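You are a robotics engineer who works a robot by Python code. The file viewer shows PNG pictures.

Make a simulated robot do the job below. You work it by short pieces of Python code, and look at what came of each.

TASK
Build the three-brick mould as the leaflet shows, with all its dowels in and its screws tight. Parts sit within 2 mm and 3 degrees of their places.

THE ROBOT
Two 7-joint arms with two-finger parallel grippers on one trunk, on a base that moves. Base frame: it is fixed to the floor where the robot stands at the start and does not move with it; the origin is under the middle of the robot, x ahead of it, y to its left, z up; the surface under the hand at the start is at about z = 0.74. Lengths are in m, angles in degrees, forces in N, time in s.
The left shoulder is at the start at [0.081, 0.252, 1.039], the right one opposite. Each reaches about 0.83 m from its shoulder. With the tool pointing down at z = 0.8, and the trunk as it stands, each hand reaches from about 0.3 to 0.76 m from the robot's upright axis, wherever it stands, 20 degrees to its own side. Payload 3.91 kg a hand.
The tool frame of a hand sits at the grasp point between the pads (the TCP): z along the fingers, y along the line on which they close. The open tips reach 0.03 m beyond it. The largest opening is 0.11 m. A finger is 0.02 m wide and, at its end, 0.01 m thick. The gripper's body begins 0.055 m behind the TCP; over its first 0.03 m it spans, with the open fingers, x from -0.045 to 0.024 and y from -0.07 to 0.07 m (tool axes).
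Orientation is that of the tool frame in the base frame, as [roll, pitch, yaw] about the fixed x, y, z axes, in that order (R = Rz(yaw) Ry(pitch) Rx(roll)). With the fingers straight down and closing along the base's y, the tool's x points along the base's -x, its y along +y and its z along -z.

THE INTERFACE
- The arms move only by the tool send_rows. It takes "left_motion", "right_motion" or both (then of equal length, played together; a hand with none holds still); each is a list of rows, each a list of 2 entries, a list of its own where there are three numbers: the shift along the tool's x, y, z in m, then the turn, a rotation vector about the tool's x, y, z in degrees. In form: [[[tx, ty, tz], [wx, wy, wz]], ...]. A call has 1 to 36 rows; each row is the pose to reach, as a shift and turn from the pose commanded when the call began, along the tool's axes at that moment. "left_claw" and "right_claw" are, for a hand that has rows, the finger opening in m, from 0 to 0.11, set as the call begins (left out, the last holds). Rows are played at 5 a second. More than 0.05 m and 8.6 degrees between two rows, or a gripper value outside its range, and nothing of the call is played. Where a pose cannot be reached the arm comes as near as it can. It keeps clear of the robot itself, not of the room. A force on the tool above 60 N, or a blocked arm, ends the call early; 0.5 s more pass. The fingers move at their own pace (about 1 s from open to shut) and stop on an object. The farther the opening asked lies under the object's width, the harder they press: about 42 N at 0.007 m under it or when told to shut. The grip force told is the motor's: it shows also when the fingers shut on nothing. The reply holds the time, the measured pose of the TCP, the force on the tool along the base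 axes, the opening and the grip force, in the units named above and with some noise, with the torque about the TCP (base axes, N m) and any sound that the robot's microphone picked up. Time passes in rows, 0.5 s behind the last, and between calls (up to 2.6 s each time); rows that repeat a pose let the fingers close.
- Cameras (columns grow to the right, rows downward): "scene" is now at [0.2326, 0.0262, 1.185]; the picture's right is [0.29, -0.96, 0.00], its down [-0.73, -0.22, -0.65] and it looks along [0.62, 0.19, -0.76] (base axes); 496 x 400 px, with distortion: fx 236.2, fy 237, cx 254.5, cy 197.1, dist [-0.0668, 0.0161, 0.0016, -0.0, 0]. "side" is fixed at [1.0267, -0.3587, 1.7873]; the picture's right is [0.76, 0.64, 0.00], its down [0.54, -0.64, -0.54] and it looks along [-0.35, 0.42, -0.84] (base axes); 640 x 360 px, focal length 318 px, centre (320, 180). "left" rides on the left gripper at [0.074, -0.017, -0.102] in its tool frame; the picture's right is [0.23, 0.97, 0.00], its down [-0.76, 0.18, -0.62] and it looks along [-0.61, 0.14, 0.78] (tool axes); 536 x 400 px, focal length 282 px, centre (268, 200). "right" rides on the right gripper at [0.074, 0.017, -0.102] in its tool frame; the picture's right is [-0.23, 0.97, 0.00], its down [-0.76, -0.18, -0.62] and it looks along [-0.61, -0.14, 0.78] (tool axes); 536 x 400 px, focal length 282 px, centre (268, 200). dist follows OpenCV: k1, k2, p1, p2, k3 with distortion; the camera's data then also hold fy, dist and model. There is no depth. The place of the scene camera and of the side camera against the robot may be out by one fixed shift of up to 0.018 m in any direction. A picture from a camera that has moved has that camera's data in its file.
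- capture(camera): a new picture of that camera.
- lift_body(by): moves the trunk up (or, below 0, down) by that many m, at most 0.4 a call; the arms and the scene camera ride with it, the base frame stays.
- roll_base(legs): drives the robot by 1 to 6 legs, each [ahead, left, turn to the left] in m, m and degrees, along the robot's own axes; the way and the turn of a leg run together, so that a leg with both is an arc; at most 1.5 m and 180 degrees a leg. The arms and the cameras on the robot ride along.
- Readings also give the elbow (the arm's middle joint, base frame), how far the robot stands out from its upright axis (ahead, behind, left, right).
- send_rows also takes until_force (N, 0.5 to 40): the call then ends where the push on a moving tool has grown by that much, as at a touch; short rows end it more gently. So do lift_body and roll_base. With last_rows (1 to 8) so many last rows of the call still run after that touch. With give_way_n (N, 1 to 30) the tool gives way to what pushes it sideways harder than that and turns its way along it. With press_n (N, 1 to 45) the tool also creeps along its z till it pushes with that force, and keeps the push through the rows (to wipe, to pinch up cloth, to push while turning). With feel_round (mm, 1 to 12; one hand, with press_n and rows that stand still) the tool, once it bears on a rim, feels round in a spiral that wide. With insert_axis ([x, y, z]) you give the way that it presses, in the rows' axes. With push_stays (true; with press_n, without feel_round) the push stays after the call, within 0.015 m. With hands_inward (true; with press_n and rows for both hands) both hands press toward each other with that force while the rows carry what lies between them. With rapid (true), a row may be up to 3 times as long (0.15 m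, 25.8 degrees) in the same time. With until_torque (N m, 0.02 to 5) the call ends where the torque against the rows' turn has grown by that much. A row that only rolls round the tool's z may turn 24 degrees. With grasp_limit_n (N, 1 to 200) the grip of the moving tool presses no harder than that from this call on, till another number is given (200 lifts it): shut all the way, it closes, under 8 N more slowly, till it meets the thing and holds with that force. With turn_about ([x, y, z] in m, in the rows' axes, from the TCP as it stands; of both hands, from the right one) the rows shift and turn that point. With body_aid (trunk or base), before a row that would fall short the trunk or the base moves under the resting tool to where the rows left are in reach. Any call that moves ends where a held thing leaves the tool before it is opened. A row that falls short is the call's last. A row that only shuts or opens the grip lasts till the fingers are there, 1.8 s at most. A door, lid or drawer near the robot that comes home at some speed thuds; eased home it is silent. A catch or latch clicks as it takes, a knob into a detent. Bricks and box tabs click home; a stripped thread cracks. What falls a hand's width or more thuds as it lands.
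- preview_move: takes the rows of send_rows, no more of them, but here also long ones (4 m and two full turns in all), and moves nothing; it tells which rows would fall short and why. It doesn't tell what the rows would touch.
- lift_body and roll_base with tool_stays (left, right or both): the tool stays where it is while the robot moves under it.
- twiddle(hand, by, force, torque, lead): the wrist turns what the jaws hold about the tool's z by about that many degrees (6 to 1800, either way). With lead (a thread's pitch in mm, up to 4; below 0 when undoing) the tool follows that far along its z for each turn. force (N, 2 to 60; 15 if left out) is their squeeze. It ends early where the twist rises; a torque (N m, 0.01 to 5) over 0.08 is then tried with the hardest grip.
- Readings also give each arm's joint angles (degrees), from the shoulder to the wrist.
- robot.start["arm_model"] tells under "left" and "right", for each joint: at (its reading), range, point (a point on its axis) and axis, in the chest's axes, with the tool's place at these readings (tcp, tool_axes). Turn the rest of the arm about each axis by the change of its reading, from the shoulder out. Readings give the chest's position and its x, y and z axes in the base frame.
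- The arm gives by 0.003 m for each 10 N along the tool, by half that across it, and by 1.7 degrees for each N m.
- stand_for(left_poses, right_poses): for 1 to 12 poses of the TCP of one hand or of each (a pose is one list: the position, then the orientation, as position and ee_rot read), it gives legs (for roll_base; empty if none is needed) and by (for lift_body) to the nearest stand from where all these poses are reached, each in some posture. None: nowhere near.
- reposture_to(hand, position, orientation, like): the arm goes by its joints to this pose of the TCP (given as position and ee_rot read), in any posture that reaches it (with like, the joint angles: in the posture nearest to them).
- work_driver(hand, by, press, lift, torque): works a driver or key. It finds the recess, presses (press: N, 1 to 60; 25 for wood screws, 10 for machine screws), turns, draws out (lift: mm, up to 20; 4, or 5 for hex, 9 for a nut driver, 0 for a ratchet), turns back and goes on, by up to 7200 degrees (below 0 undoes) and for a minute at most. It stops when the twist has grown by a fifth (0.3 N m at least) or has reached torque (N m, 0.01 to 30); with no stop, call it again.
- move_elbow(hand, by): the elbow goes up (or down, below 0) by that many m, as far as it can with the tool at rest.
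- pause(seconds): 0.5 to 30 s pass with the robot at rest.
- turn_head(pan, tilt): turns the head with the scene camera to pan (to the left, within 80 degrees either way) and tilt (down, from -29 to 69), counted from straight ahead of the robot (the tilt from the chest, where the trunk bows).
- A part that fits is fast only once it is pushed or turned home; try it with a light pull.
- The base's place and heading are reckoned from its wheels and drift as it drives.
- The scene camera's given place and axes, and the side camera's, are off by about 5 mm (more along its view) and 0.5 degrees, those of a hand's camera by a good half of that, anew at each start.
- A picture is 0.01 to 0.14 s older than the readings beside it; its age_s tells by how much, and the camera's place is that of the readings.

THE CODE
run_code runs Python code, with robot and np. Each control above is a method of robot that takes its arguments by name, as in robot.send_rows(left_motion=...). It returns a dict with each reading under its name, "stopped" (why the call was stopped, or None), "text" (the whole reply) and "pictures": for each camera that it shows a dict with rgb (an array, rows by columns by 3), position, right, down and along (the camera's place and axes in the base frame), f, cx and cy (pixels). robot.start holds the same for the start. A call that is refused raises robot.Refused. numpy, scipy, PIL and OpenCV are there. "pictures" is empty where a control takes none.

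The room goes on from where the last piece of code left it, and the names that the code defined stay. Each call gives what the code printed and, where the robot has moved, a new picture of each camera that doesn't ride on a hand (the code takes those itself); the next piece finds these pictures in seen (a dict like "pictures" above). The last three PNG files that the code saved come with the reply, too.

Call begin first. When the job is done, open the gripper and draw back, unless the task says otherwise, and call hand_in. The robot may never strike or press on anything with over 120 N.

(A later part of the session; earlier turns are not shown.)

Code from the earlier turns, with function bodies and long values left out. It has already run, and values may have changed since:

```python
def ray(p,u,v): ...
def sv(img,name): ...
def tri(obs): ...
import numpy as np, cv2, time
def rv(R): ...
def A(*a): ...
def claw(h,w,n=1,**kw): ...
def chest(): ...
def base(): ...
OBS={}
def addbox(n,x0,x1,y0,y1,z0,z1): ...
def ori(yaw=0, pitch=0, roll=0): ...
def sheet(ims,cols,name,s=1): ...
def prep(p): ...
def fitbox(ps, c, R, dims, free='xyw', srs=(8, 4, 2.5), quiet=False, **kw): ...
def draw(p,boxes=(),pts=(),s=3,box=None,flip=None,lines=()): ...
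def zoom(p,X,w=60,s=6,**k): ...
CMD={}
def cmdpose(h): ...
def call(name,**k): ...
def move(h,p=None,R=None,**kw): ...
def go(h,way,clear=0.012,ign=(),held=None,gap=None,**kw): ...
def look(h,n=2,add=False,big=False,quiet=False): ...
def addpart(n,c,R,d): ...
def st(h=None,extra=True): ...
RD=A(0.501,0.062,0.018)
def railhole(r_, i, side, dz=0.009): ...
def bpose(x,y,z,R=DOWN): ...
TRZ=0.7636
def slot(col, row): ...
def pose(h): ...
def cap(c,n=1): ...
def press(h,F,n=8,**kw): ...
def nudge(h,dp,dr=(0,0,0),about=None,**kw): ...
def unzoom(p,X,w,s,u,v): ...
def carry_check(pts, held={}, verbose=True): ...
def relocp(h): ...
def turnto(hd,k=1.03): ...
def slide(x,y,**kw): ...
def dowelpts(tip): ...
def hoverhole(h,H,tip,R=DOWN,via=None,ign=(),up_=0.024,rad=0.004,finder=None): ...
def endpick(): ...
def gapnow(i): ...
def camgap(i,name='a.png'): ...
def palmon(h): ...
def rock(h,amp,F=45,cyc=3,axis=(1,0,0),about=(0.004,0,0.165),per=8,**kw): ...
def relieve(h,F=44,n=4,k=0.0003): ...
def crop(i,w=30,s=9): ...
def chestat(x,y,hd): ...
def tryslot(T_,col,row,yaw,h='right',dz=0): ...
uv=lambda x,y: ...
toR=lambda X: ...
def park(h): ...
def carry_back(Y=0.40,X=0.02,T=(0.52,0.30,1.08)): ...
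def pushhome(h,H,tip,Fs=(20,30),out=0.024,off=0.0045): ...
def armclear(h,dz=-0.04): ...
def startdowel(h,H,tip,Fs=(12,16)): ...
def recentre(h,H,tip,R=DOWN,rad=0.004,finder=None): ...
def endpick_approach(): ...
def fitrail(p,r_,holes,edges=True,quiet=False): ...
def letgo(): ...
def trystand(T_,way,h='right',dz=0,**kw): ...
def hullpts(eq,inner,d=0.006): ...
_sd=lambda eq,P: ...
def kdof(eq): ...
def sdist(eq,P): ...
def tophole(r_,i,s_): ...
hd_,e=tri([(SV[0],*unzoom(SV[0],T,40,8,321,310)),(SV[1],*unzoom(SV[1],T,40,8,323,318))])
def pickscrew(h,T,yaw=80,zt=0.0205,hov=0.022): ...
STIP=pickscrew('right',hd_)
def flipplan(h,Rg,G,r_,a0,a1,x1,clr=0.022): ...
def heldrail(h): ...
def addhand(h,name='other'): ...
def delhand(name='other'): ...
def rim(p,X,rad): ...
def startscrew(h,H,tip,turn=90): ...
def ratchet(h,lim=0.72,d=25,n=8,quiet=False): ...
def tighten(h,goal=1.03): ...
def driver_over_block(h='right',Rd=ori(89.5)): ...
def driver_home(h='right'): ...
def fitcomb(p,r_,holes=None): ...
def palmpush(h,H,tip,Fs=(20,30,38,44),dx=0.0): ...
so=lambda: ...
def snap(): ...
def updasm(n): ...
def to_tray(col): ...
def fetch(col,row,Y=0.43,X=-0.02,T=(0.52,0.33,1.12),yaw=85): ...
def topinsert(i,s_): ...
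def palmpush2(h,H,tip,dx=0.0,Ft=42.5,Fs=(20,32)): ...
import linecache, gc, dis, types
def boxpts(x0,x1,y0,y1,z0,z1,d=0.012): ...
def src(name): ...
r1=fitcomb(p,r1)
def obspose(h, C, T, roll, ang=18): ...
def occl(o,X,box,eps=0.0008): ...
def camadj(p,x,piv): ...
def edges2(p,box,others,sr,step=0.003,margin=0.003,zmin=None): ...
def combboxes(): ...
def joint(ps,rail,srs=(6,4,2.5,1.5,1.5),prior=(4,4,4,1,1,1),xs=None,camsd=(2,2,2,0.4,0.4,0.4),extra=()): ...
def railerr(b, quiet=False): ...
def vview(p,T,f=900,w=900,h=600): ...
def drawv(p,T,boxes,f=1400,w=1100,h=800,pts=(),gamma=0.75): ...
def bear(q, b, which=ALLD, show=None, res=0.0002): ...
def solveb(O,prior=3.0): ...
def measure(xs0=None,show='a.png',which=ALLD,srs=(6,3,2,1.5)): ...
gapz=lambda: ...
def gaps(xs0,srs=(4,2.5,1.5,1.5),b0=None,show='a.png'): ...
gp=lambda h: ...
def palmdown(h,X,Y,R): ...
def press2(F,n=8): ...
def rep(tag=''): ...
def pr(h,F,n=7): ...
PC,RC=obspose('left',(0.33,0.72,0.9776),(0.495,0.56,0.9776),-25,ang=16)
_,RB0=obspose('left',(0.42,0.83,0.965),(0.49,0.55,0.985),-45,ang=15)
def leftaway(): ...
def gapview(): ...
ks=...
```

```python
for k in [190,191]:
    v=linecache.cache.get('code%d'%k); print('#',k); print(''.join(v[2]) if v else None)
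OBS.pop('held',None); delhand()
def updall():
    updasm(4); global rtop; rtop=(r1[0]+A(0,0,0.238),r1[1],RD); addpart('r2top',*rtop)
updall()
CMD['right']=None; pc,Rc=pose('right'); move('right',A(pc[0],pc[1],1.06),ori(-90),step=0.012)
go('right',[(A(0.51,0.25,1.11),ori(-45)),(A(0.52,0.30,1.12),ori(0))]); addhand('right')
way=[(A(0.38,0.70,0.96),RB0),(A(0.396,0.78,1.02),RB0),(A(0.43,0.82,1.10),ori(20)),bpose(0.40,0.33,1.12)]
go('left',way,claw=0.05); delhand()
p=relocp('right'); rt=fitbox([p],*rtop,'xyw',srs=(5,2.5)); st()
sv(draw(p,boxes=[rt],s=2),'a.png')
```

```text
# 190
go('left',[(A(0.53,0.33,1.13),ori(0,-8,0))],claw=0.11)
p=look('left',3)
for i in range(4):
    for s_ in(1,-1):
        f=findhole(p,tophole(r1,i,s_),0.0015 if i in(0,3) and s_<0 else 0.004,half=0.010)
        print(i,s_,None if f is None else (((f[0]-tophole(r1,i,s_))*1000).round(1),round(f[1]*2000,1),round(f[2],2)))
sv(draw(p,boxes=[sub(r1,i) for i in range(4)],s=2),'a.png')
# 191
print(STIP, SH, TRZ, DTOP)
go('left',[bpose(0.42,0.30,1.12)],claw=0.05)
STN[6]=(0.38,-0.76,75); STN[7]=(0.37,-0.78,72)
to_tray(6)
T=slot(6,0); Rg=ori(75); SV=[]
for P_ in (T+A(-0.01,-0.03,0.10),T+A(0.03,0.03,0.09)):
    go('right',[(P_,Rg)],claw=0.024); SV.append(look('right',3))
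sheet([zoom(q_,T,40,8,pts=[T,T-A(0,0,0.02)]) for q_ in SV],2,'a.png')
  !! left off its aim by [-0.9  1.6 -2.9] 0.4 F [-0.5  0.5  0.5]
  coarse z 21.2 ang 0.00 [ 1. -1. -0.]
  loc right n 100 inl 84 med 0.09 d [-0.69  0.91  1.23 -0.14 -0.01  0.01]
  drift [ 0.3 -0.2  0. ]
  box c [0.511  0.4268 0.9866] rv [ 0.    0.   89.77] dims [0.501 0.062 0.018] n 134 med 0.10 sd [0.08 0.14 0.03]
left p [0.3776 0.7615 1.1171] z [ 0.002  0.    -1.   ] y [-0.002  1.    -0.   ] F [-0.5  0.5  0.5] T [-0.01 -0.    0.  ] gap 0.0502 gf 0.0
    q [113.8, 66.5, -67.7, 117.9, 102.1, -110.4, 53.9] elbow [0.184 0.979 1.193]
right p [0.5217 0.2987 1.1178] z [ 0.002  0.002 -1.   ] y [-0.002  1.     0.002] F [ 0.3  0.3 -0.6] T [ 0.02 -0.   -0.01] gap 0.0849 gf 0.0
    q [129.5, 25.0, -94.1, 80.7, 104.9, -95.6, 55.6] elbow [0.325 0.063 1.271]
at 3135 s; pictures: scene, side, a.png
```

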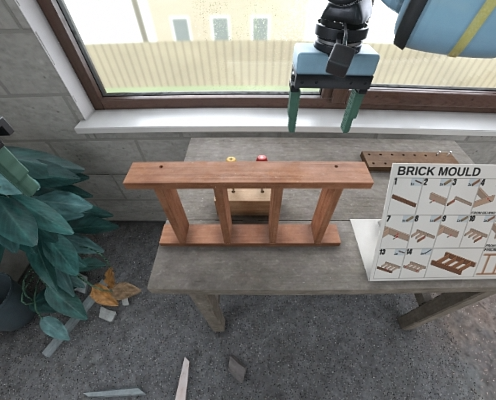

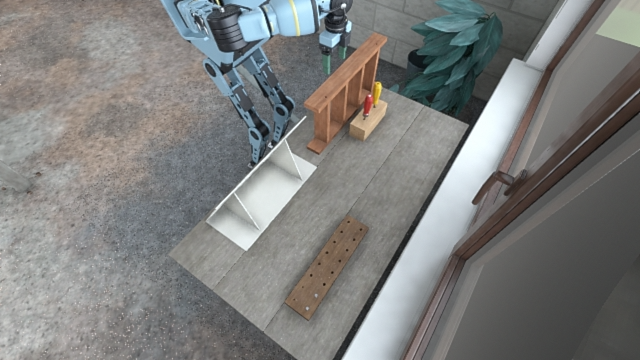

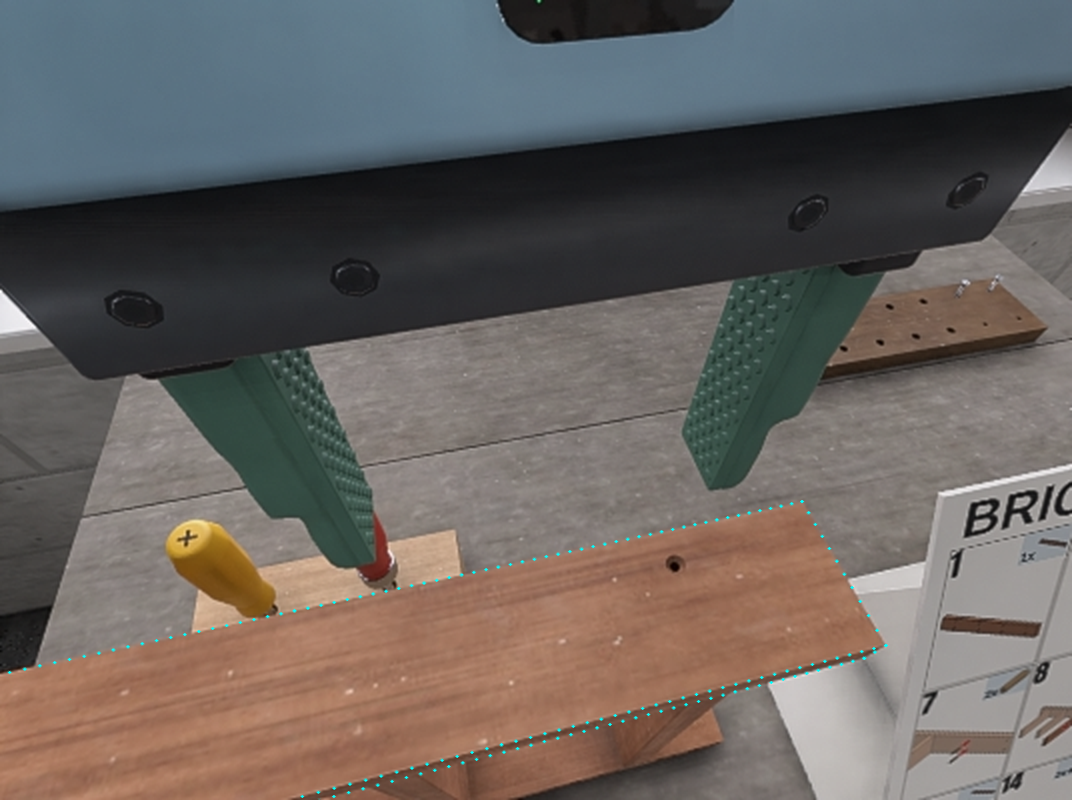

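```python
r1=(A(rt[0][0],rt[0][1],r1[0][2]),rt[1],RD); updall()
print(hd_,hd_-slot(6,0),STIP,TRZ)
to_tray(6)
T=slot(6,1); Rg=ori(75); SV=[]
for P_ in (T+A(-0.01,-0.03,0.10),T+A(0.02,0.03,0.09)):
    go('right',[(P_,Rg)],claw=0.024); SV.append(look('right',3))
sheet([zoom(q_,T,40,8,pts=[T,T-A(0,0,0.02)]) for q_ in SV],2,'a.png')
```

```text
[ 0.7973 -0.2936  0.784 ] [ 0.0006 -0.0008  0.0005] [0.0003 0.     0.0602] 0.7636
  carry [(('left', 'leaflet'), 0.066), (('right', 'leaflet'), 0.067), (('left', 'r2top'), 0.093), (('right', 'r2top'), 0.093)]
  coarse z 31.2 ang 0.00 [-6. 15. -0.]
  loc right n 327 inl 311 med 0.06 d [ 0.81  0.38 -1.92 -0.    0.02  0.23]
  drift [-5.7 13.1  0.2]
  coarse z 33.7 ang -0.75 [ 1. -0. -0.]
  loc right n 380 inl 375 med 0.05 d [-0.16 -0.05 -0.46  0.02 -0.06  0.34]
  drift [-3.5  3.1 -0.4]
base [ 0.3738 -0.7422 73.6975]
  loc right n 169 inl 168 med 0.03 d [-0.62  1.75 -0.28 -0.05 -0.06  0.01]
  loc right n 116 inl 116 med 0.04 d [-0.05  1.45 -0.29 -0.05 -0.06  0.09]
at 3159 s; pictures: scene, side, a.png
```

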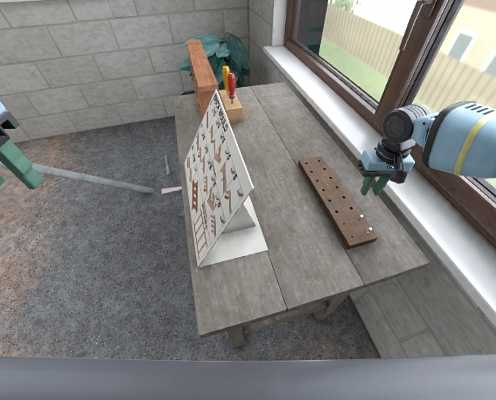

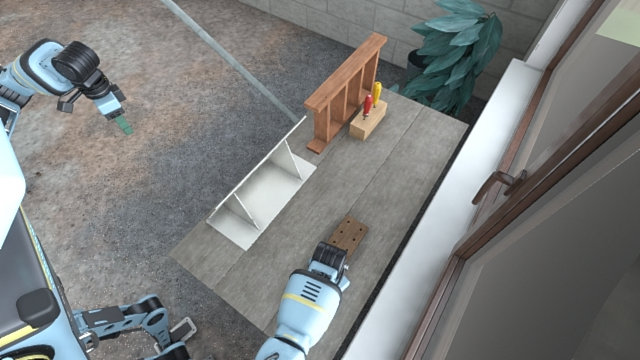

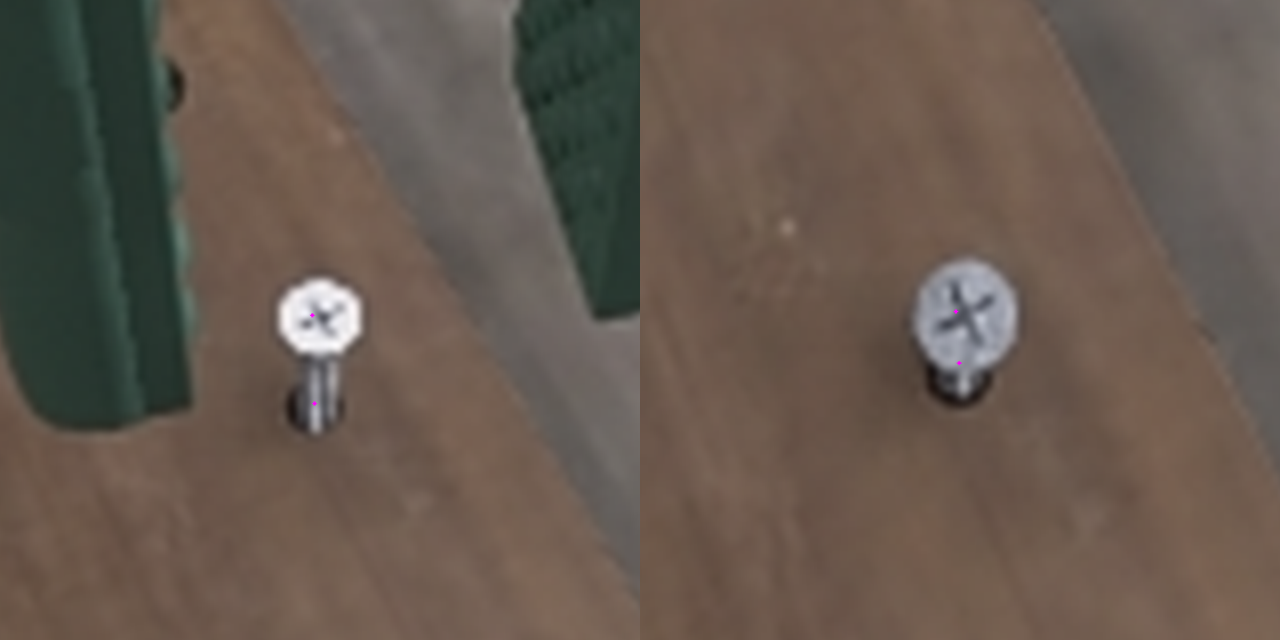

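```python
hd_,e=tri([(SV[0],*unzoom(SV[0],T,40,8,321,317)),(SV[1],*unzoom(SV[1],T,40,8,326,314))]); print(hd_,e,(hd_-T)*1000)
assert np.abs(hd_-T).max()<0.003
STIP=pickscrew('right',hd_); print(STIP)
```

```text
[ 0.8474 -0.2939  0.7834] [5e-05, 5e-05] [ 0.6737 -0.5612 -0.0901]
  servo err [-1.9 -1.6  0.3] [ 0.15 -0.02 -0.01] 88
  servo err [-0.1  0.3  0.2] [0.1  0.01 0.05] 91
  top in tool [ 0.6  0.1 19.9] n 72
right p [ 0.8461 -0.2945  0.8019] z [ 0.001  0.005 -1.   ] y [-0.985  0.174  0.   ] F [ 0.1 -0.1  0.1] T [-0.   -0.02 -0.03] gap 0.0062 gf 42.1
right p [ 0.8472 -0.2953  0.8293] z [ 0.001  0.005 -1.   ] y [-0.985  0.174  0.   ] F [ 0.1 -0.2  0.4] T [ 0.01 -0.06  0.01] gap 0.0062 gf 41.8
right p [ 0.846  -0.2961  0.8896] z [ 0.001  0.005 -1.   ] y [-0.985  0.174  0.   ] F [ 0.2 -0.   0.1] T [-0.01  0.03 -0.02] gap 0.0062 gf 41.9
[0.0006 0.     0.0599]
at 3167 s; pictures: scene, side, a.png
```

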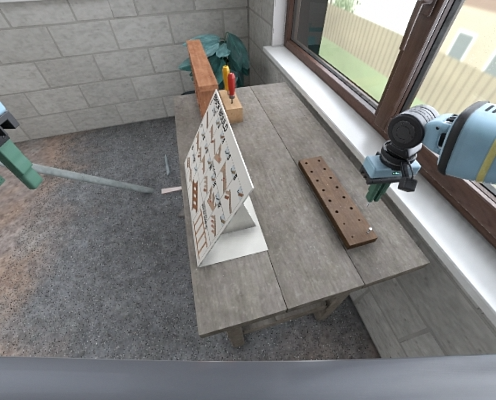

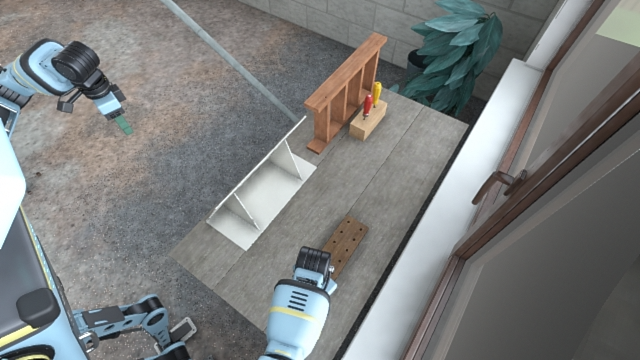

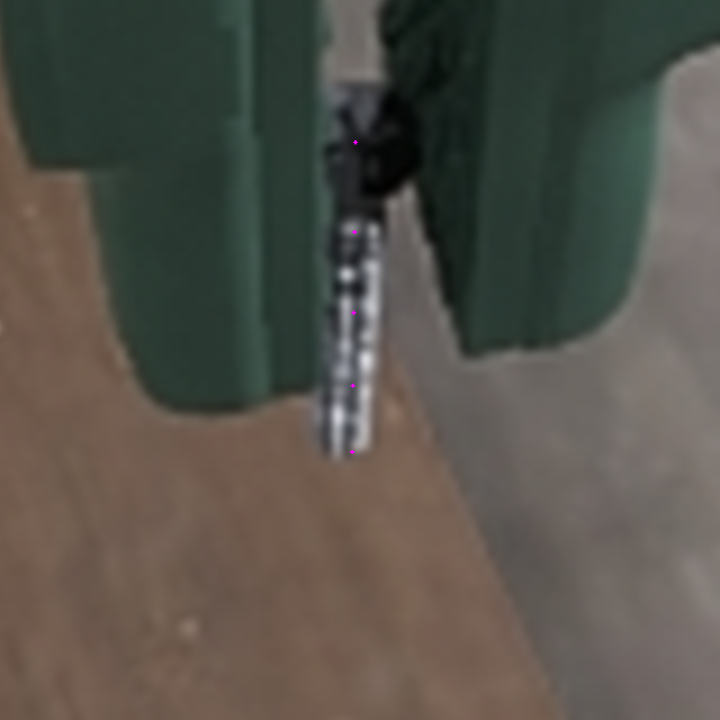

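```python
p=cap('right',3); tp,tR=p['tcp']; Xc=tp+tR@(STIP-A(0,0,0.015))
o,d=ray(p,*unzoom(p,Xc,40,9,343,452)); o=tR.T@(o-tp); d=tR.T@d; STIPm=o+d*(STIP[2]-o[2])/d[2]; print('tip',STIPm)
p=carry_back(Y=0.43,X=-0.03,T=(0.52,0.33,1.13))
rt=fitbox([p],*rtop,'xyw',srs=(5,2.5))
H0=railhole(rtop,0,-1); H3=railhole(rtop,3,-1); print(H0,H3,chest()[0])
for T_ in[(-0.03,0.43,20),(0.0,0.43,25),(-0.03,0.44,30)]:
  for dz in(0,0.06):
    for yaw in(20,80):
        print(T_,dz,yaw,end=''); trystand(T_,[(H0+A(0,-0.1,0.18),ori(yaw)),(H0+A(0,0,0.18),ori(yaw)),(H0+A(0,0,0.04),ori(yaw))],dz=dz,ign=('r2top','piece'))
```

```text
tip [0.0005 0.0006 0.0599]
  carry [(('left', 'leaflet'), 0.067), (('right', 'leaflet'), 0.068), (('left', 'r2top'), 0.093), (('right', 'r2top'), 0.095)]
  coarse z 32.9 ang 0.75 [-2. -5. -0.]
  loc right n 292 inl 291 med 0.05 d [ 0.62  1.04 -0.51 -0.14 -0.01  0.1 ]
  drift [ -1.4 -13.3   0.9]
base [-0.0237  0.439  -0.6128]
  coarse z 15.9 ang 0.75 [-1.  1. -0.]
  loc right n 146 inl 134 med 0.06 d [-0.46  0.15  0.81  0.01 -0.1  -0.25]
  drift [-2.6 -4.4  0.5]
  box c [0.5112 0.4267 0.9866] rv [ 0.    0.   89.77] dims [0.501 0.062 0.018] n 153 med 0.11 sd [0.07 0.16 0.03]
[0.5277 0.6113 0.9956] [0.5262 0.242  0.9956] [0.0025 0.433  1.1891]
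(-0.03, 0.43, 20) 0 20  check right ikfail 0 q [120.   4. -96.  58.  99. -90.  53.] [('p1/fing', 0.093), ('drivers/fing', 0.098), ('p1/body', 0.102), ('p1/arm', 0.125)]
(-0.03, 0.43, 20) 0 80  check right ikfail 0 q [118.   5. -92.  58.  96. -92.  -6.] [('p1/fing', 0.101), ('p1/body', 0.102), ('drivers/fing', 0.106), ('p1/arm', 0.125)]
(-0.03, 0.43, 20) 0.06 20  check right ikfail 0 q [114.   5. -98.  59.  96. -85.  54.] [('p1/fing', 0.093), ('drivers/fing', 0.098), ('p1/body', 0.102), ('p1/arm', 0.125)]
(-0.03, 0.43, 20) 0.06 80  check right ikfail 0 q [113.   5. -95.  59.  93. -86.  -6.] [('p1/fing', 0.101), ('p1/body', 0.102), ('drivers/fing', 0.106), ('p1/arm', 0.125)]
(0.0, 0.43, 25) 0 20  check right ikfail 0 q [121.  15. -96.  75.  99. -89.  65.] [('p1/fing', 0.093), ('drivers/fing', 0.098), ('p1/body', 0.102), ('p1/arm', 0.125)]
(0.0, 0.43, 25) 0 80  check right ikfail 0 q [118.  15. -92.  75.  96. -91.   5.] [('p1/fing', 0.101), ('p1/body', 0.102), ('drivers/fing', 0.106), ('p1/arm', 0.125)]
(0.0, 0.43, 25) 0.06 20  check right ikfail 0 q [116.  15. -98.  75.  95. -84.  65.] [('p1/fing', 0.093), ('drivers/fing', 0.098), ('p1/body', 0.102), ('p1/arm', 0.125)]
(0.0, 0.43, 25) 0.06 80  check right ikfail 0 q [113.  15. -95.  75.  92. -86.   5.] [('p1/fing', 0.101), ('p1/body', 0.102), ('drivers/fing', 0.106), ('p1/arm', 0.125)]
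(-0.03, 0.44, 30) 0 20  check right ikfail 0 q [121.  24. -96.  77.  98. -89.  63.] [('p1/fing', 0.093), ('drivers/fing', 0.098), ('p1/body', 0.102), ('p1/arm', 0.125)]
(-0.03, 0.44, 30) 0 80  check right ikfail 0 q [118.  24. -92.  77.  95. -92.   4.] [('p1/fing', 0.101), ('p1/body', 0.102), ('drivers/fing', 0.106), ('p1/arm', 0.125)]
(-0.03, 0.44, 30) 0.06 20  check right ikfail 0 q [115.  24. -98.  78.  95. -84.  64.] [('p1/fing', 0.093), ('drivers/fing', 0.098), ('p1/body', 0.102), ('p1/arm', 0.125)]
(-0.03, 0.44, 30) 0.06 80  check right ikfail 0 q [113.  24. -95.  78.  92. -86.   4.] [('p1/fing', 0.101), ('p1/body', 0.102), ('drivers/fing', 0.106), ('p1/arm', 0.125)]
at 3189 s; pictures: scene, side
```

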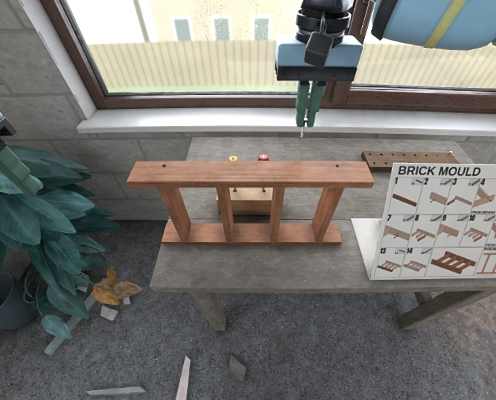

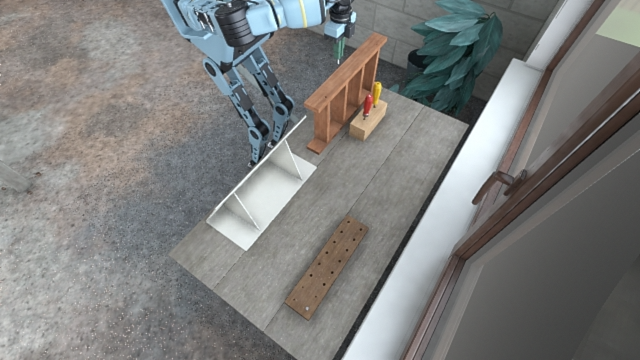

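```python
r1=(A(rt[0][0],rt[0][1],r1[0][2]),rt[1],RD); updall()
assert carry_check([(base()[0],base()[1],26)],held={'right':dowelpts(STIPm)})>0.04
turnto(26); print(base()); st('right',False)
go('right',[(A(0.54,0.52,1.13),ori(15))],held=dowelpts(STIPm)); p=relocp('right')
H0=railhole(rtop,0,-1); RS=ori(15)
H=hoverhole('right',H0,STIPm,R=RS,finder=rim,up_=0.022); print(H,H0)
```

```text
carry [(('right', 'r2top'), 0.075), (('right', 'piece'), 0.082), (('right', 'p1'), 0.082), (('right', 'p2'), 0.082)]
[-0.0312  0.4366 25.3256]
right p [0.509  0.5729 1.1314] z [-0.001 -0.002 -1.   ] y [-0.436  0.9   -0.002] F [-0.3 -0.2  0.1] T [-0.01  0.03  0.  ] gap 0.0062 gf 42.0
  coarse z 20.7 ang 0.00 [ 2. -4. -0.]
  loc right n 106 inl 96 med 0.07 d [-1.17 -0.11  1.07  0.09 -0.04 -0.29]
  drift [ 0.4 -1.2 -0.3]
  hole [0.5304 0.6086 0.9956] d 7.0 q 0.46 hole-tip [  0.8  -3.4 -21.1] tilt [-0.01 -0.01  0.01]
  hole [0.5303 0.6088 0.9956] d 7.0 q 0.45 hole-tip [  0.9  -3.5 -20.3] tilt [-0.06  0.01 -0.04]
  e [ 0.83 -3.49]
  hole [0.5291 0.6082 0.9956] d 7.0 q 0.46 hole-tip [ -0.3   0.2 -19.2] tilt [ 0.05 -0.1  -0.  ]
  hole [0.5298 0.608  0.9956] d 7.0 q 0.44 hole-tip [ -0.3   0.4 -17.3] tilt [-0.   -0.07 -0.02]
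  hole [0.5303 0.608  0.9956] d 7.0 q 0.45 hole-tip [ -0.4   0.5 -19.2] tilt [-0.02 -0.05  0.03]
  e [-0.37  0.35]
[0.5303 0.608  0.9956] [0.528  0.6112 0.9956]
at 3197 s; pictures: scene, side, a.png
```

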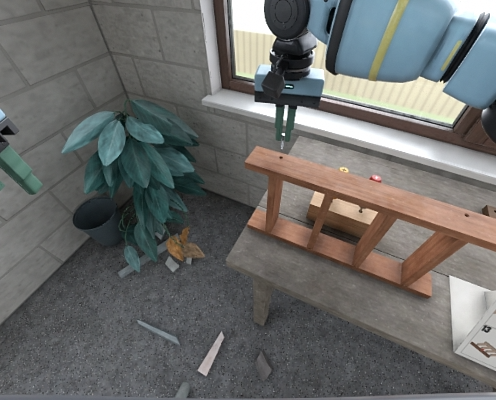

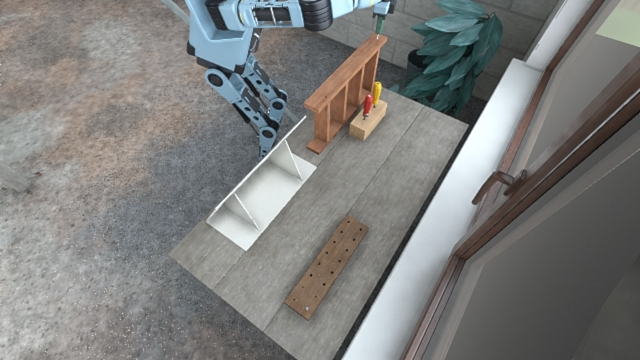

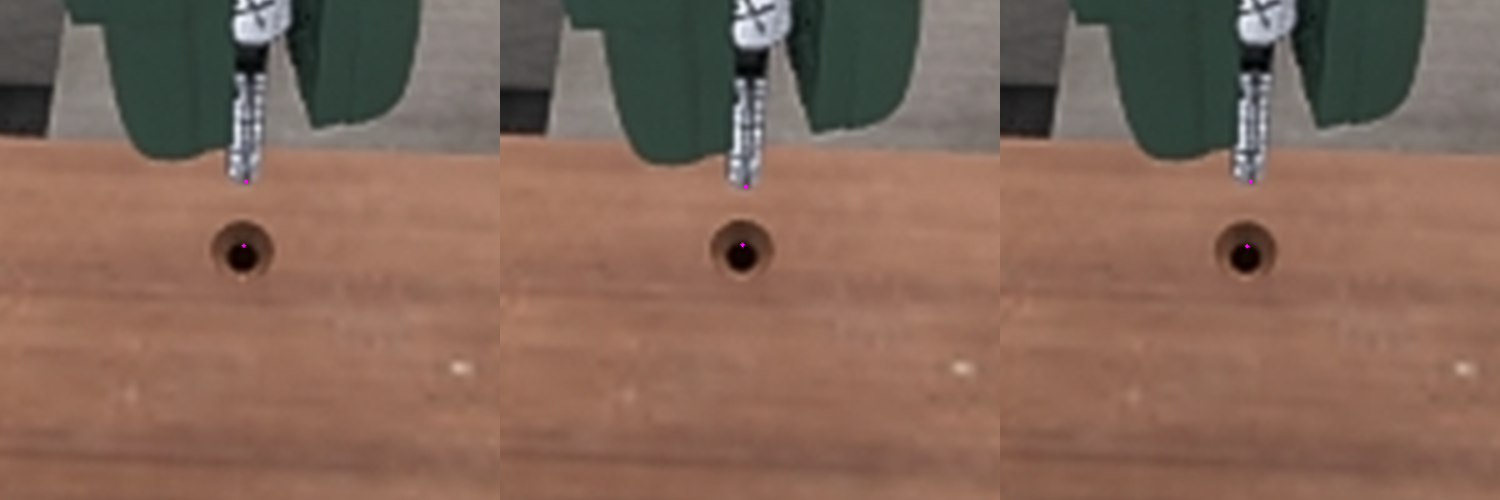

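```python
STIPm=A(0.0005,0.0011,0.0599)
nudge('right',RS@A(0.0007,-0.0004,0),hold=1); H=H+RS@A(0.0007,0.0002,0)
d=startscrew('right',H,STIPm); st('right')
```

```text
stopped: stopped in row 21 (right hand): the force on the tool changed by as much as was asked
  touch depth 21.2 F [ 0.4 -0.7 -0.8]
  depth 21.5 [ 0.4 -0.7  5.5]
  turned; depth 21.8 [ 0.2 -0.5  8. ] [-0.01 -0.02  0.07] None
right p [0.5285 0.6084 1.0337] z [ 0.005  0.001 -1.   ] y [0.965 0.263 0.005] F [ 0.2 -0.5  8. ] T [-0.01 -0.02  0.07] gap 0.0062 gf 41.7
    q [119.0, 15.0, -94.5, 70.0, 97.0, -89.7, 154.7] elbow [0.445 0.312 1.218]
at 3208 s; pictures: scene, side, a.png
```

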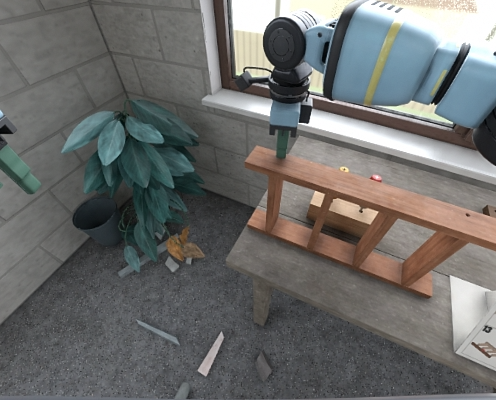

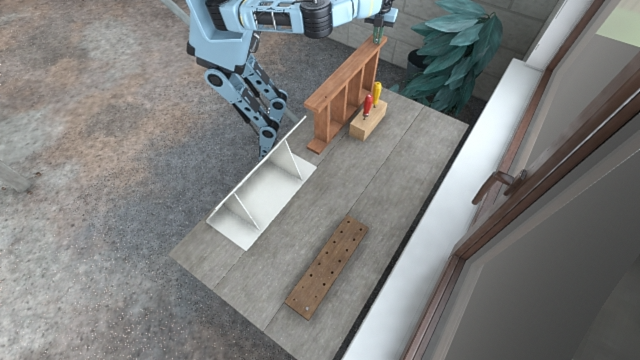

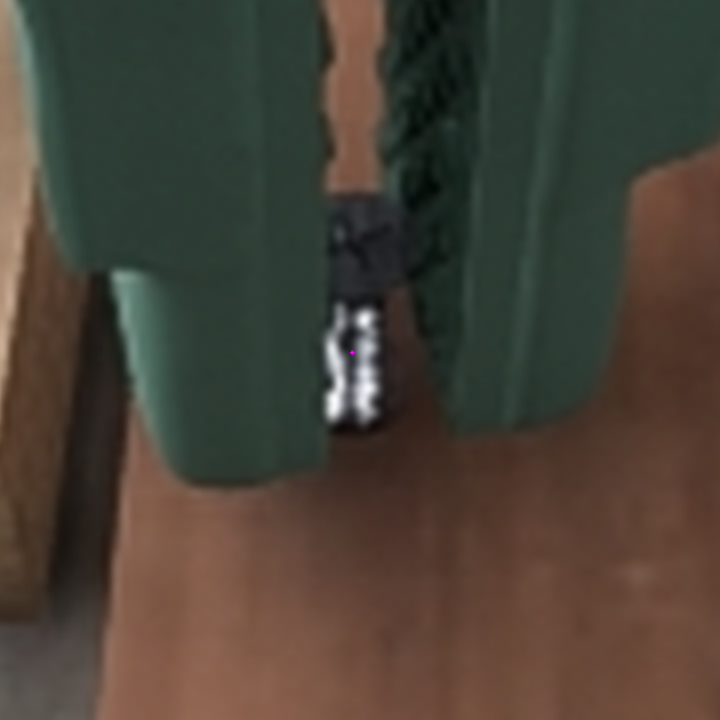

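```python
press('right',2,3); claw('right',0.024,2); CMD['right']=None
pc,Rc=cmdpose('right'); move('right',pc+A(0,0,0.06),Rc,step=0.012,hold=1)
p=cap('right',2); SH0=A(H[0],H[1],H[2]+0.0185); sv(zoom(p,SH0,45,7,pts=[SH0,H]),'b.png')
addbox('screw0',H0[0]-.005,H0[0]+.005,H0[1]-.005,H0[1]+.005,H0[2],H0[2]+0.019)
go('right',[(A(0.52,0.58,1.125),ori(-30)),bpose(0.56,-0.12,1.12)])
to_tray(7)
T=slot(7,1); Rg=ori(75); SV=[]
for P_ in (T+A(-0.01,-0.02,0.10),T+A(0.02,0.03,0.09)):
    go('right',[(P_,Rg)],claw=0.024); SV.append(look('right',3))
sheet([zoom(q_,T,40,8,pts=[T,T-A(0,0,0.02)]) for q_ in SV],2,'a.png')
```

```text
carry [(('right', 'screw0'), 0.074), (('right', 'r2top'), 0.093), (('left', 'r2top'), 0.1), (('right', 'p1'), 0.1)]
  carry [(('right', 'leaflet'), 0.067), (('left', 'leaflet'), 0.067), (('right', 'r2top'), 0.093), (('left', 'r2top'), 0.094)]
  coarse z 32.2 ang 0.75 [-0. 15. -0.]
  loc right n 306 inl 286 med 0.06 d [-0.64  0.28 -0.32 -0.01  0.03 -0.3 ]
  drift [0.1 9.8 0.5]
  coarse z 33.5 ang -0.75 [ 2. -1. -0.]
  loc right n 339 inl 335 med 0.04 d [-0.22  0.08  0.31 -0.03 -0.02  0.27]
  drift [-3.1  2.7 -0.5]
base [ 0.3706 -0.743  69.8312]
  loc right n 167 inl 166 med 0.04 d [ 0.04  2.23  0.67 -0.01 -0.14  0.14]
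  loc right n 117 inl 117 med 0.05 d [-0.4   1.91  0.54 -0.13 -0.12  0.07]
at 3239 s; pictures: scene, side, b.png, a.png
```

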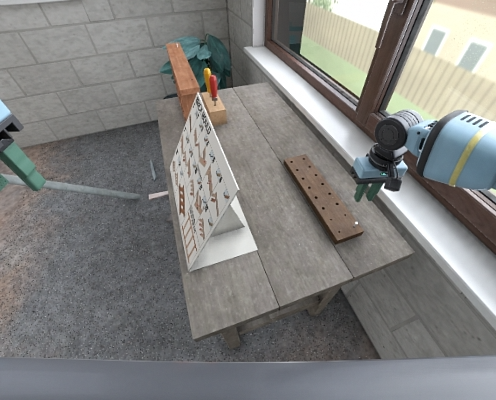

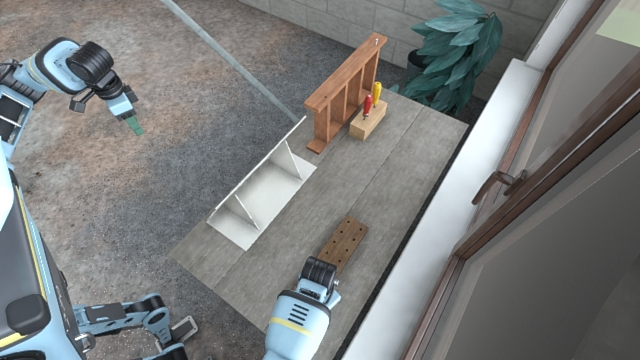

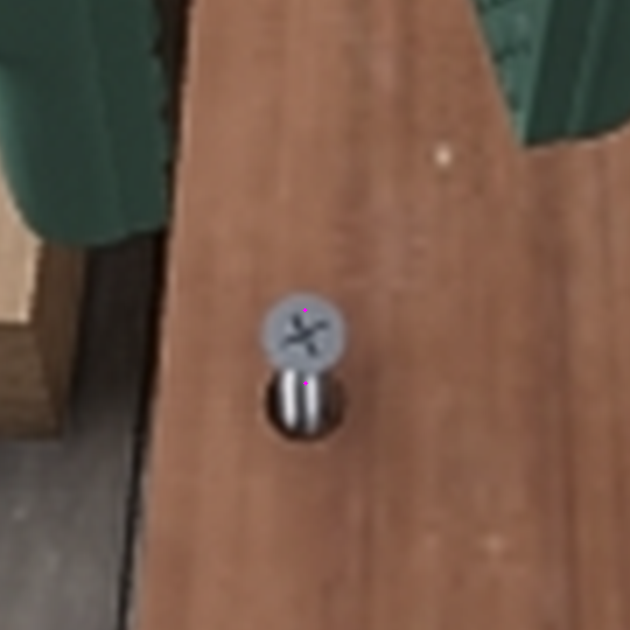

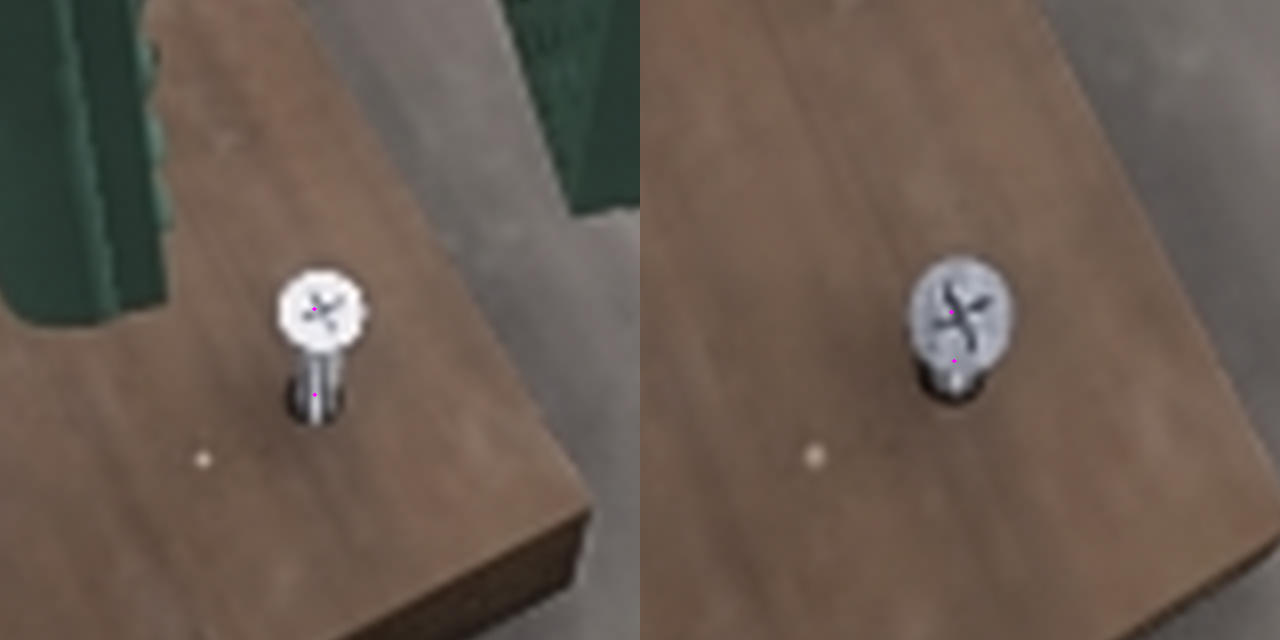

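```python
hd_,e=tri([(SV[0],*unzoom(SV[0],T,40,8,322,310)),(SV[1],*unzoom(SV[1],T,40,8,321,315))]); print(hd_,e,(hd_-T)*1000)
assert np.abs(hd_-T).max()<0.003
STIP=pickscrew('right',hd_); print(STIP)
```

```text
[ 0.8468 -0.3389  0.7838] [0.0, 0.0] [ 0.5469 -0.5973  0.2951]
  servo err [-1.9 -1.8  0.5] [ 0.   0.1 -0.1] 92
  servo err [ 0.5 -0.6  0.6] [-0.06  0.13 -0.16] 96
  top in tool [ 0.6  0.  20.7] n 79
right p [ 0.8458 -0.3402  0.8043] z [ 0. -0. -1.] y [-0.985  0.173 -0.   ] F [ 0.  -0.1 -0. ] T [0.01 0.01 0.  ] gap 0.0063 gf 41.9
right p [ 0.8462 -0.3412  0.8296] z [ 0. -0. -1.] y [-0.985  0.173 -0.   ] F [ 0.1 -0.5 -0.3] T [ 0.01 -0.01 -0.03] gap 0.0063 gf 41.9
right p [ 0.8462 -0.3403  0.8894] z [ 0. -0. -1.] y [-0.985  0.173 -0.   ] F [-0.3  0.1  0.2] T [ 0.02 -0.02 -0.01] gap 0.0063 gf 42.2
[0.0006 0.     0.0607]
at 3247 s; pictures: scene, side, a.png
```

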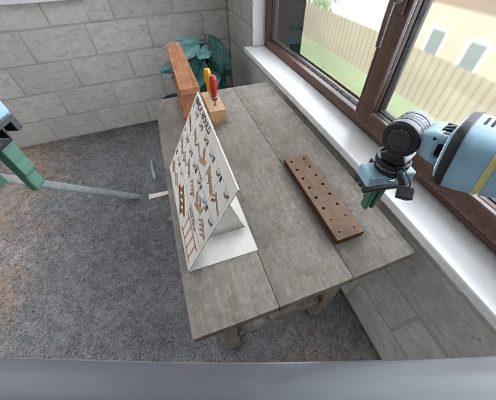

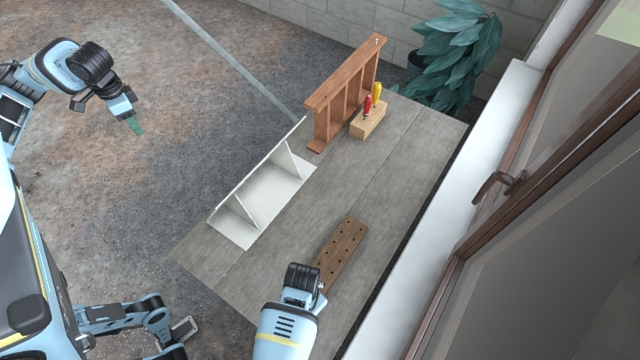

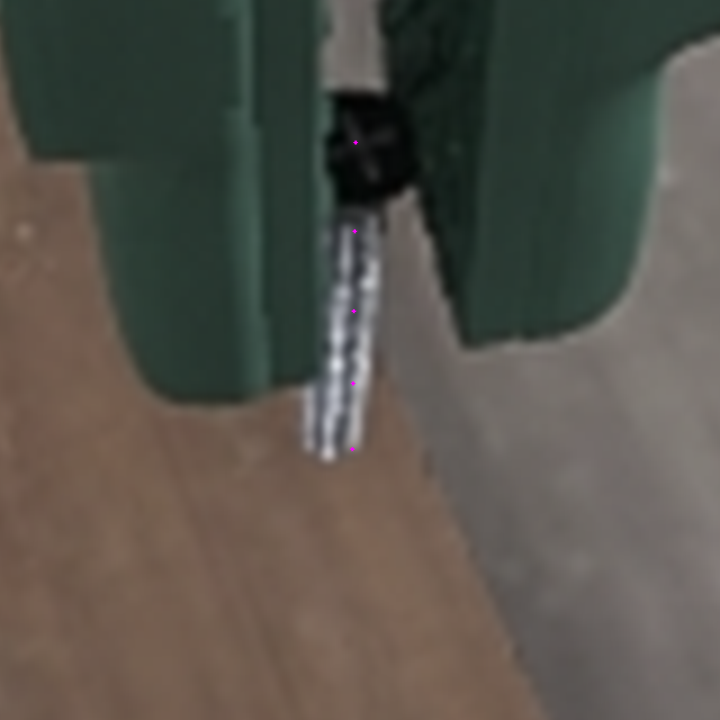

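```python
p=cap('right',3); tp,tR=p['tcp']; Xc=tp+tR@(STIP-A(0,0,0.015))
o,d=ray(p,*unzoom(p,Xc,40,9,331,452)); o=tR.T@(o-tp); d=tR.T@d; STIPm=o+d*(STIP[2]-o[2])/d[2]; print('tip',STIPm)
p=carry_back(Y=0.39,X=0.0,T=(0.52,0.30,1.13))
rt=fitbox([p],*rtop,'xyw',srs=(5,2.5)); H3=railhole(rtop,3,-1); RS=ori(15)
H=hoverhole('right',H3,STIPm,R=RS,finder=rim,up_=0.022); print(H,H3,armclear('right',-0.045))
```

```text
tip [0.0005 0.0014 0.0607]
  carry [(('left', 'leaflet'), 0.067), (('right', 'leaflet'), 0.069), (('left', 'r2top'), 0.094), (('right', 'r2top'), 0.095)]
  coarse z 32.9 ang 1.50 [-5. 11. -0.]
  loc right n 318 inl 308 med 0.06 d [ 0.19  0.93 -0.81 -0.07 -0.02 -0.16]
  drift [-4.2 -3.3  1.3]
base [-0.0027  0.3929 -0.3789]
  coarse z 18.5 ang 0.75 [ 1. -5. -0.]
  loc right n 170 inl 155 med 0.09 d [-0.36  0.73  0.49 -0.13 -0.04 -0.25]
  drift [-0.3 -9.8  0.5]
  box c [0.5114 0.4262 0.9866] rv [ 0.    0.   89.77] dims [0.501 0.062 0.018] n 129 med 0.12 sd [0.08 0.15 0.03]
  hole [0.5256 0.2394 0.9956] d 7.0 q 0.42 hole-tip [ -0.6  -1.8 -21.5] tilt [-0.14 -0.07 -0.01]
  hole [0.5271 0.2398 0.9956] d 7.0 q 0.44 hole-tip [ -0.3  -1.7 -19.5] tilt [-0.19  0.08 -0.01]
  e [-0.44 -1.73]
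  hole [0.5263 0.24   0.9956] d 7.0 q 0.44 hole-tip [ -0.6  -0.3 -19. ] tilt [-0.17 -0.01  0.17]
  hole [0.5273 0.2397 0.9956] d 7.0 q 0.45 hole-tip [ -0.4  -0.3 -17.8] tilt [-0.2   0.03  0.02]
  hole [0.527  0.2395 0.9956] d 6.9 q 0.44 hole-tip [ -0.3  -0.3 -18.8] tilt [-0.1   0.06 -0.  ]
  e [-0.41 -0.31]
  check right ikfail 0 q [113.  31. -85.  91.  91. -95.  45.] [('r2top/fing', 0.006), ('p3/fing', 0.013), ('leaflet/body', 0.064), ('leaflet/arm', 0.087)]
[0.527  0.2395 0.9956] [0.5265 0.2419 0.9956] 0.005839991619652984
at 3273 s; pictures: scene, side, a.png
```

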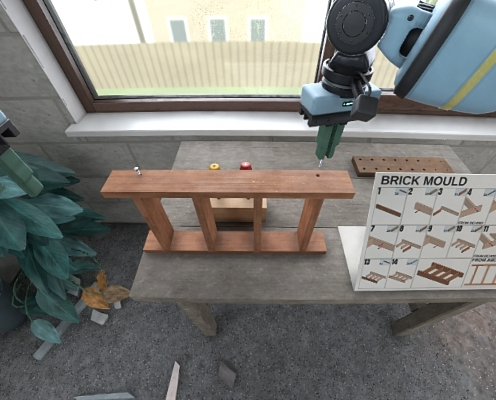

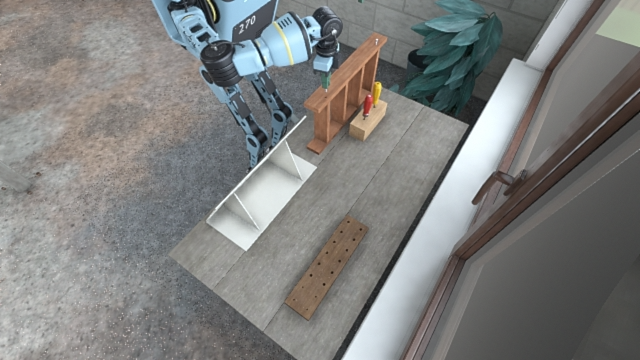

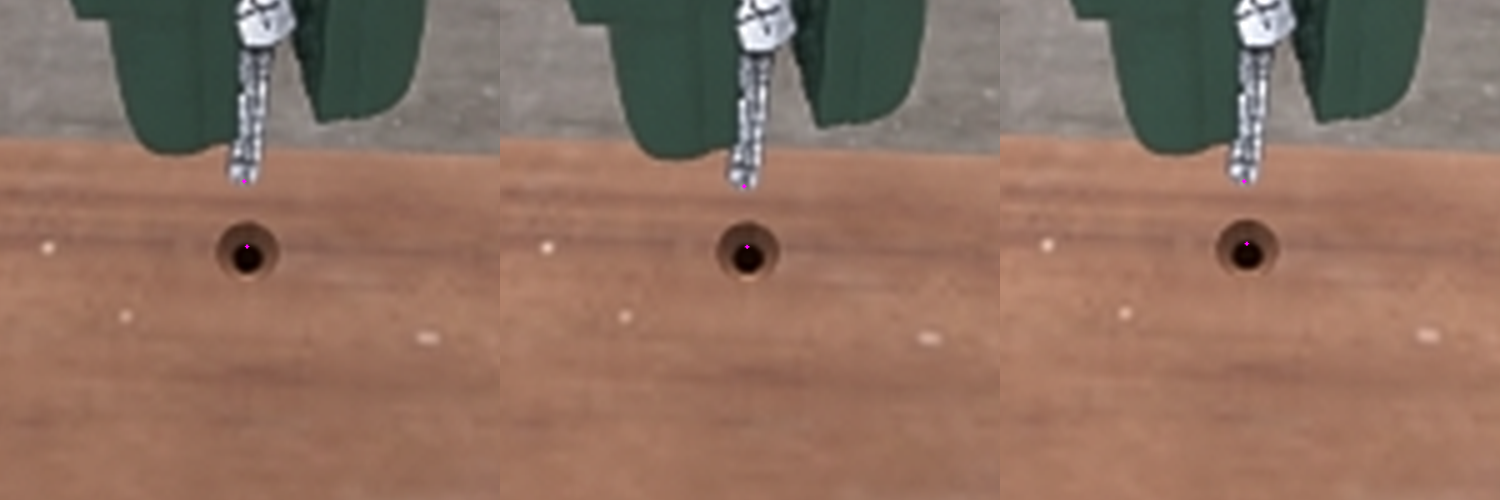

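```python
nudge('right',RS@A(0.0007,-0.0001,0),hold=1); H=H+RS@A(0.0007,0,0)
d=startscrew('right',H,STIPm); st('right')
```

```text
stopped: stopped in row 21 (right hand): the force on the tool changed by as much as was asked
  touch depth 20.6 F [-0.3  0.6 -0.2]
  depth 20.8 [-0.2 -2.4  5.6]
  turned; depth 21.6 [-0.3  0.3  7.6] [0.   0.05 0.05] None
right p [0.5249 0.2406 1.0347] z [ 0.003 -0.003 -1.   ] y [0.965 0.263 0.002] F [-0.3  0.3  7.6] T [0.   0.05 0.05] gap 0.0063 gf 42.2
    q [110.2, 30.4, -81.3, 90.8, 88.8, -97.9, 135.1] elbow [ 0.353 -0.01   1.181]
at 3284 s; pictures: scene, side, a.png
```

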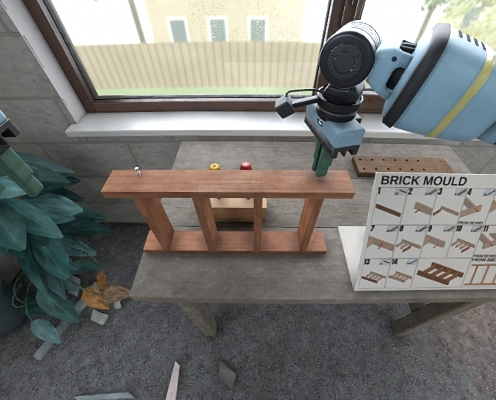

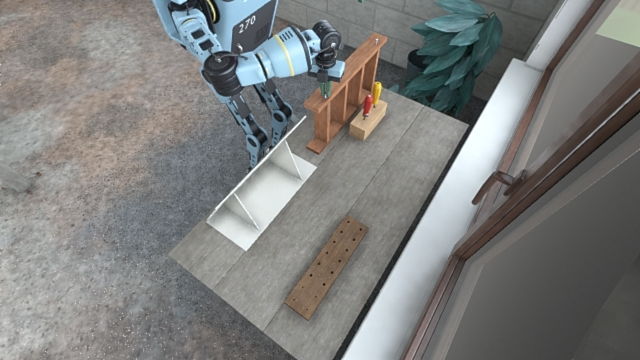

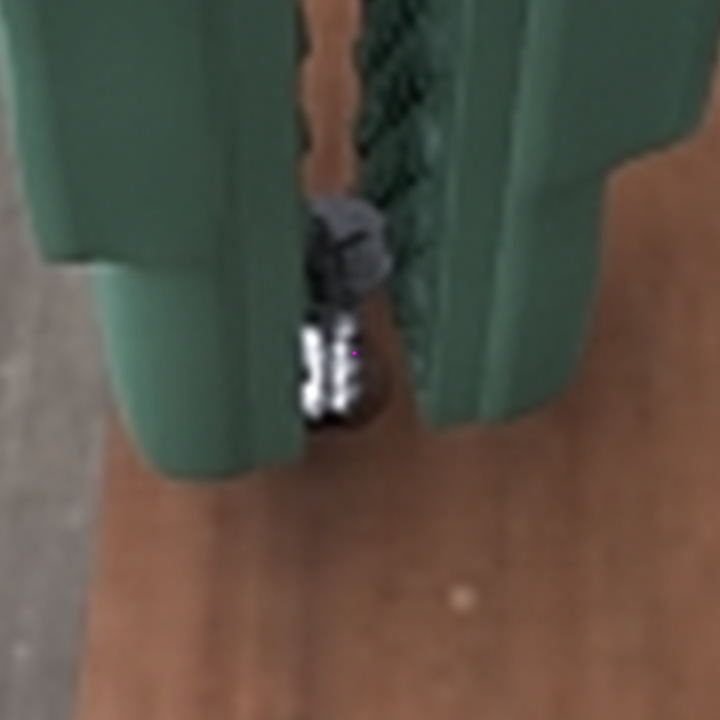

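```python
press('right',2,3); claw('right',0.024,2); CMD['right']=None
pc,Rc=cmdpose('right'); move('right',pc+A(0,0,0.06),Rc,step=0.012,hold=1)
r1=(A(rt[0][0],rt[0][1],r1[0][2]),rt[1],RD); updall(); H3=railhole(rtop,3,-1); H0=railhole(rtop,0,-1)
addbox('screw3',H3[0]-.005,H3[0]+.005,H3[1]-.005,H3[1]+.005,H3[2],H3[2]+0.019)
go('right',[(A(0.53,0.26,1.12),ori(-30)),(A(0.56,0.30,1.12),ori(20))],claw=0.05)
print(chest()[0]); call('lift_body',by=float(round(1.23-chest()[0][2],3))); print(chest()[0])
assert carry_check([(0.05,0.37,0)])>0.04
slide(0.05,0.37); p=relocp('right'); print(base())
GL=rtop[0]+rtop[1]@A(0.226,0,0); RL=ori(-90+rv(rtop[1])[2]-90)
addhand('right')
go('left',[(A(0.48,0.68,1.14),ori(-45)),(GL+A(0,0,0.10),RL)],claw=0.085,hold=1); st('left')
p=cap('left',3); rl=fitbox([p],*rtop,'xy',srs=(6,3,2)); sv(draw(p,boxes=[rl],s=2),'a.png'); print((rl[0]-rtop[0])*1000)
```

```text
[0.0272 0.3845 1.1915]
[0.0064 0.3845 1.2326]
  carry [(('left', 'screw0'), 0.114), (('right', 'screw3'), 0.114), (('right', 'leaflet'), 0.121), (('left', 'r2top'), 0.133)]
  coarse z 30.2 ang 0.00 [ 1.  2. -0.]
  loc right n 342 inl 330 med 0.09 d [-1.7   0.05  0.88 -0.01 -0.15  0.09]
  drift [-0.8  1.2  0.1]
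[0.0474 0.3722 0.2117]
  !! left off its aim by [ 3.6 -0.8 -0.5] 0.2 F [-0.6 -0.1  0.1]
left p [0.5158 0.6513 1.0861] z [ 0. -0. -1.] y [ 1.    -0.007  0.   ] F [-0.6 -0.1  0.1] T [-0.   -0.02  0.02] gap 0.0853 gf 0.0
    q [99.8, 51.9, -75.2, 104.1, 89.6, -101.3, -38.8] elbow [0.302 0.87  1.217]
  box c [0.5099 0.4272 0.9866] rv [ 0.    0.   89.77] dims [0.501 0.062 0.018] n 70 med 0.15 sd [0.08 0.09]
[-1.4583  1.0343  0.    ]
at 3297 s; pictures: scene, side, a.png
```

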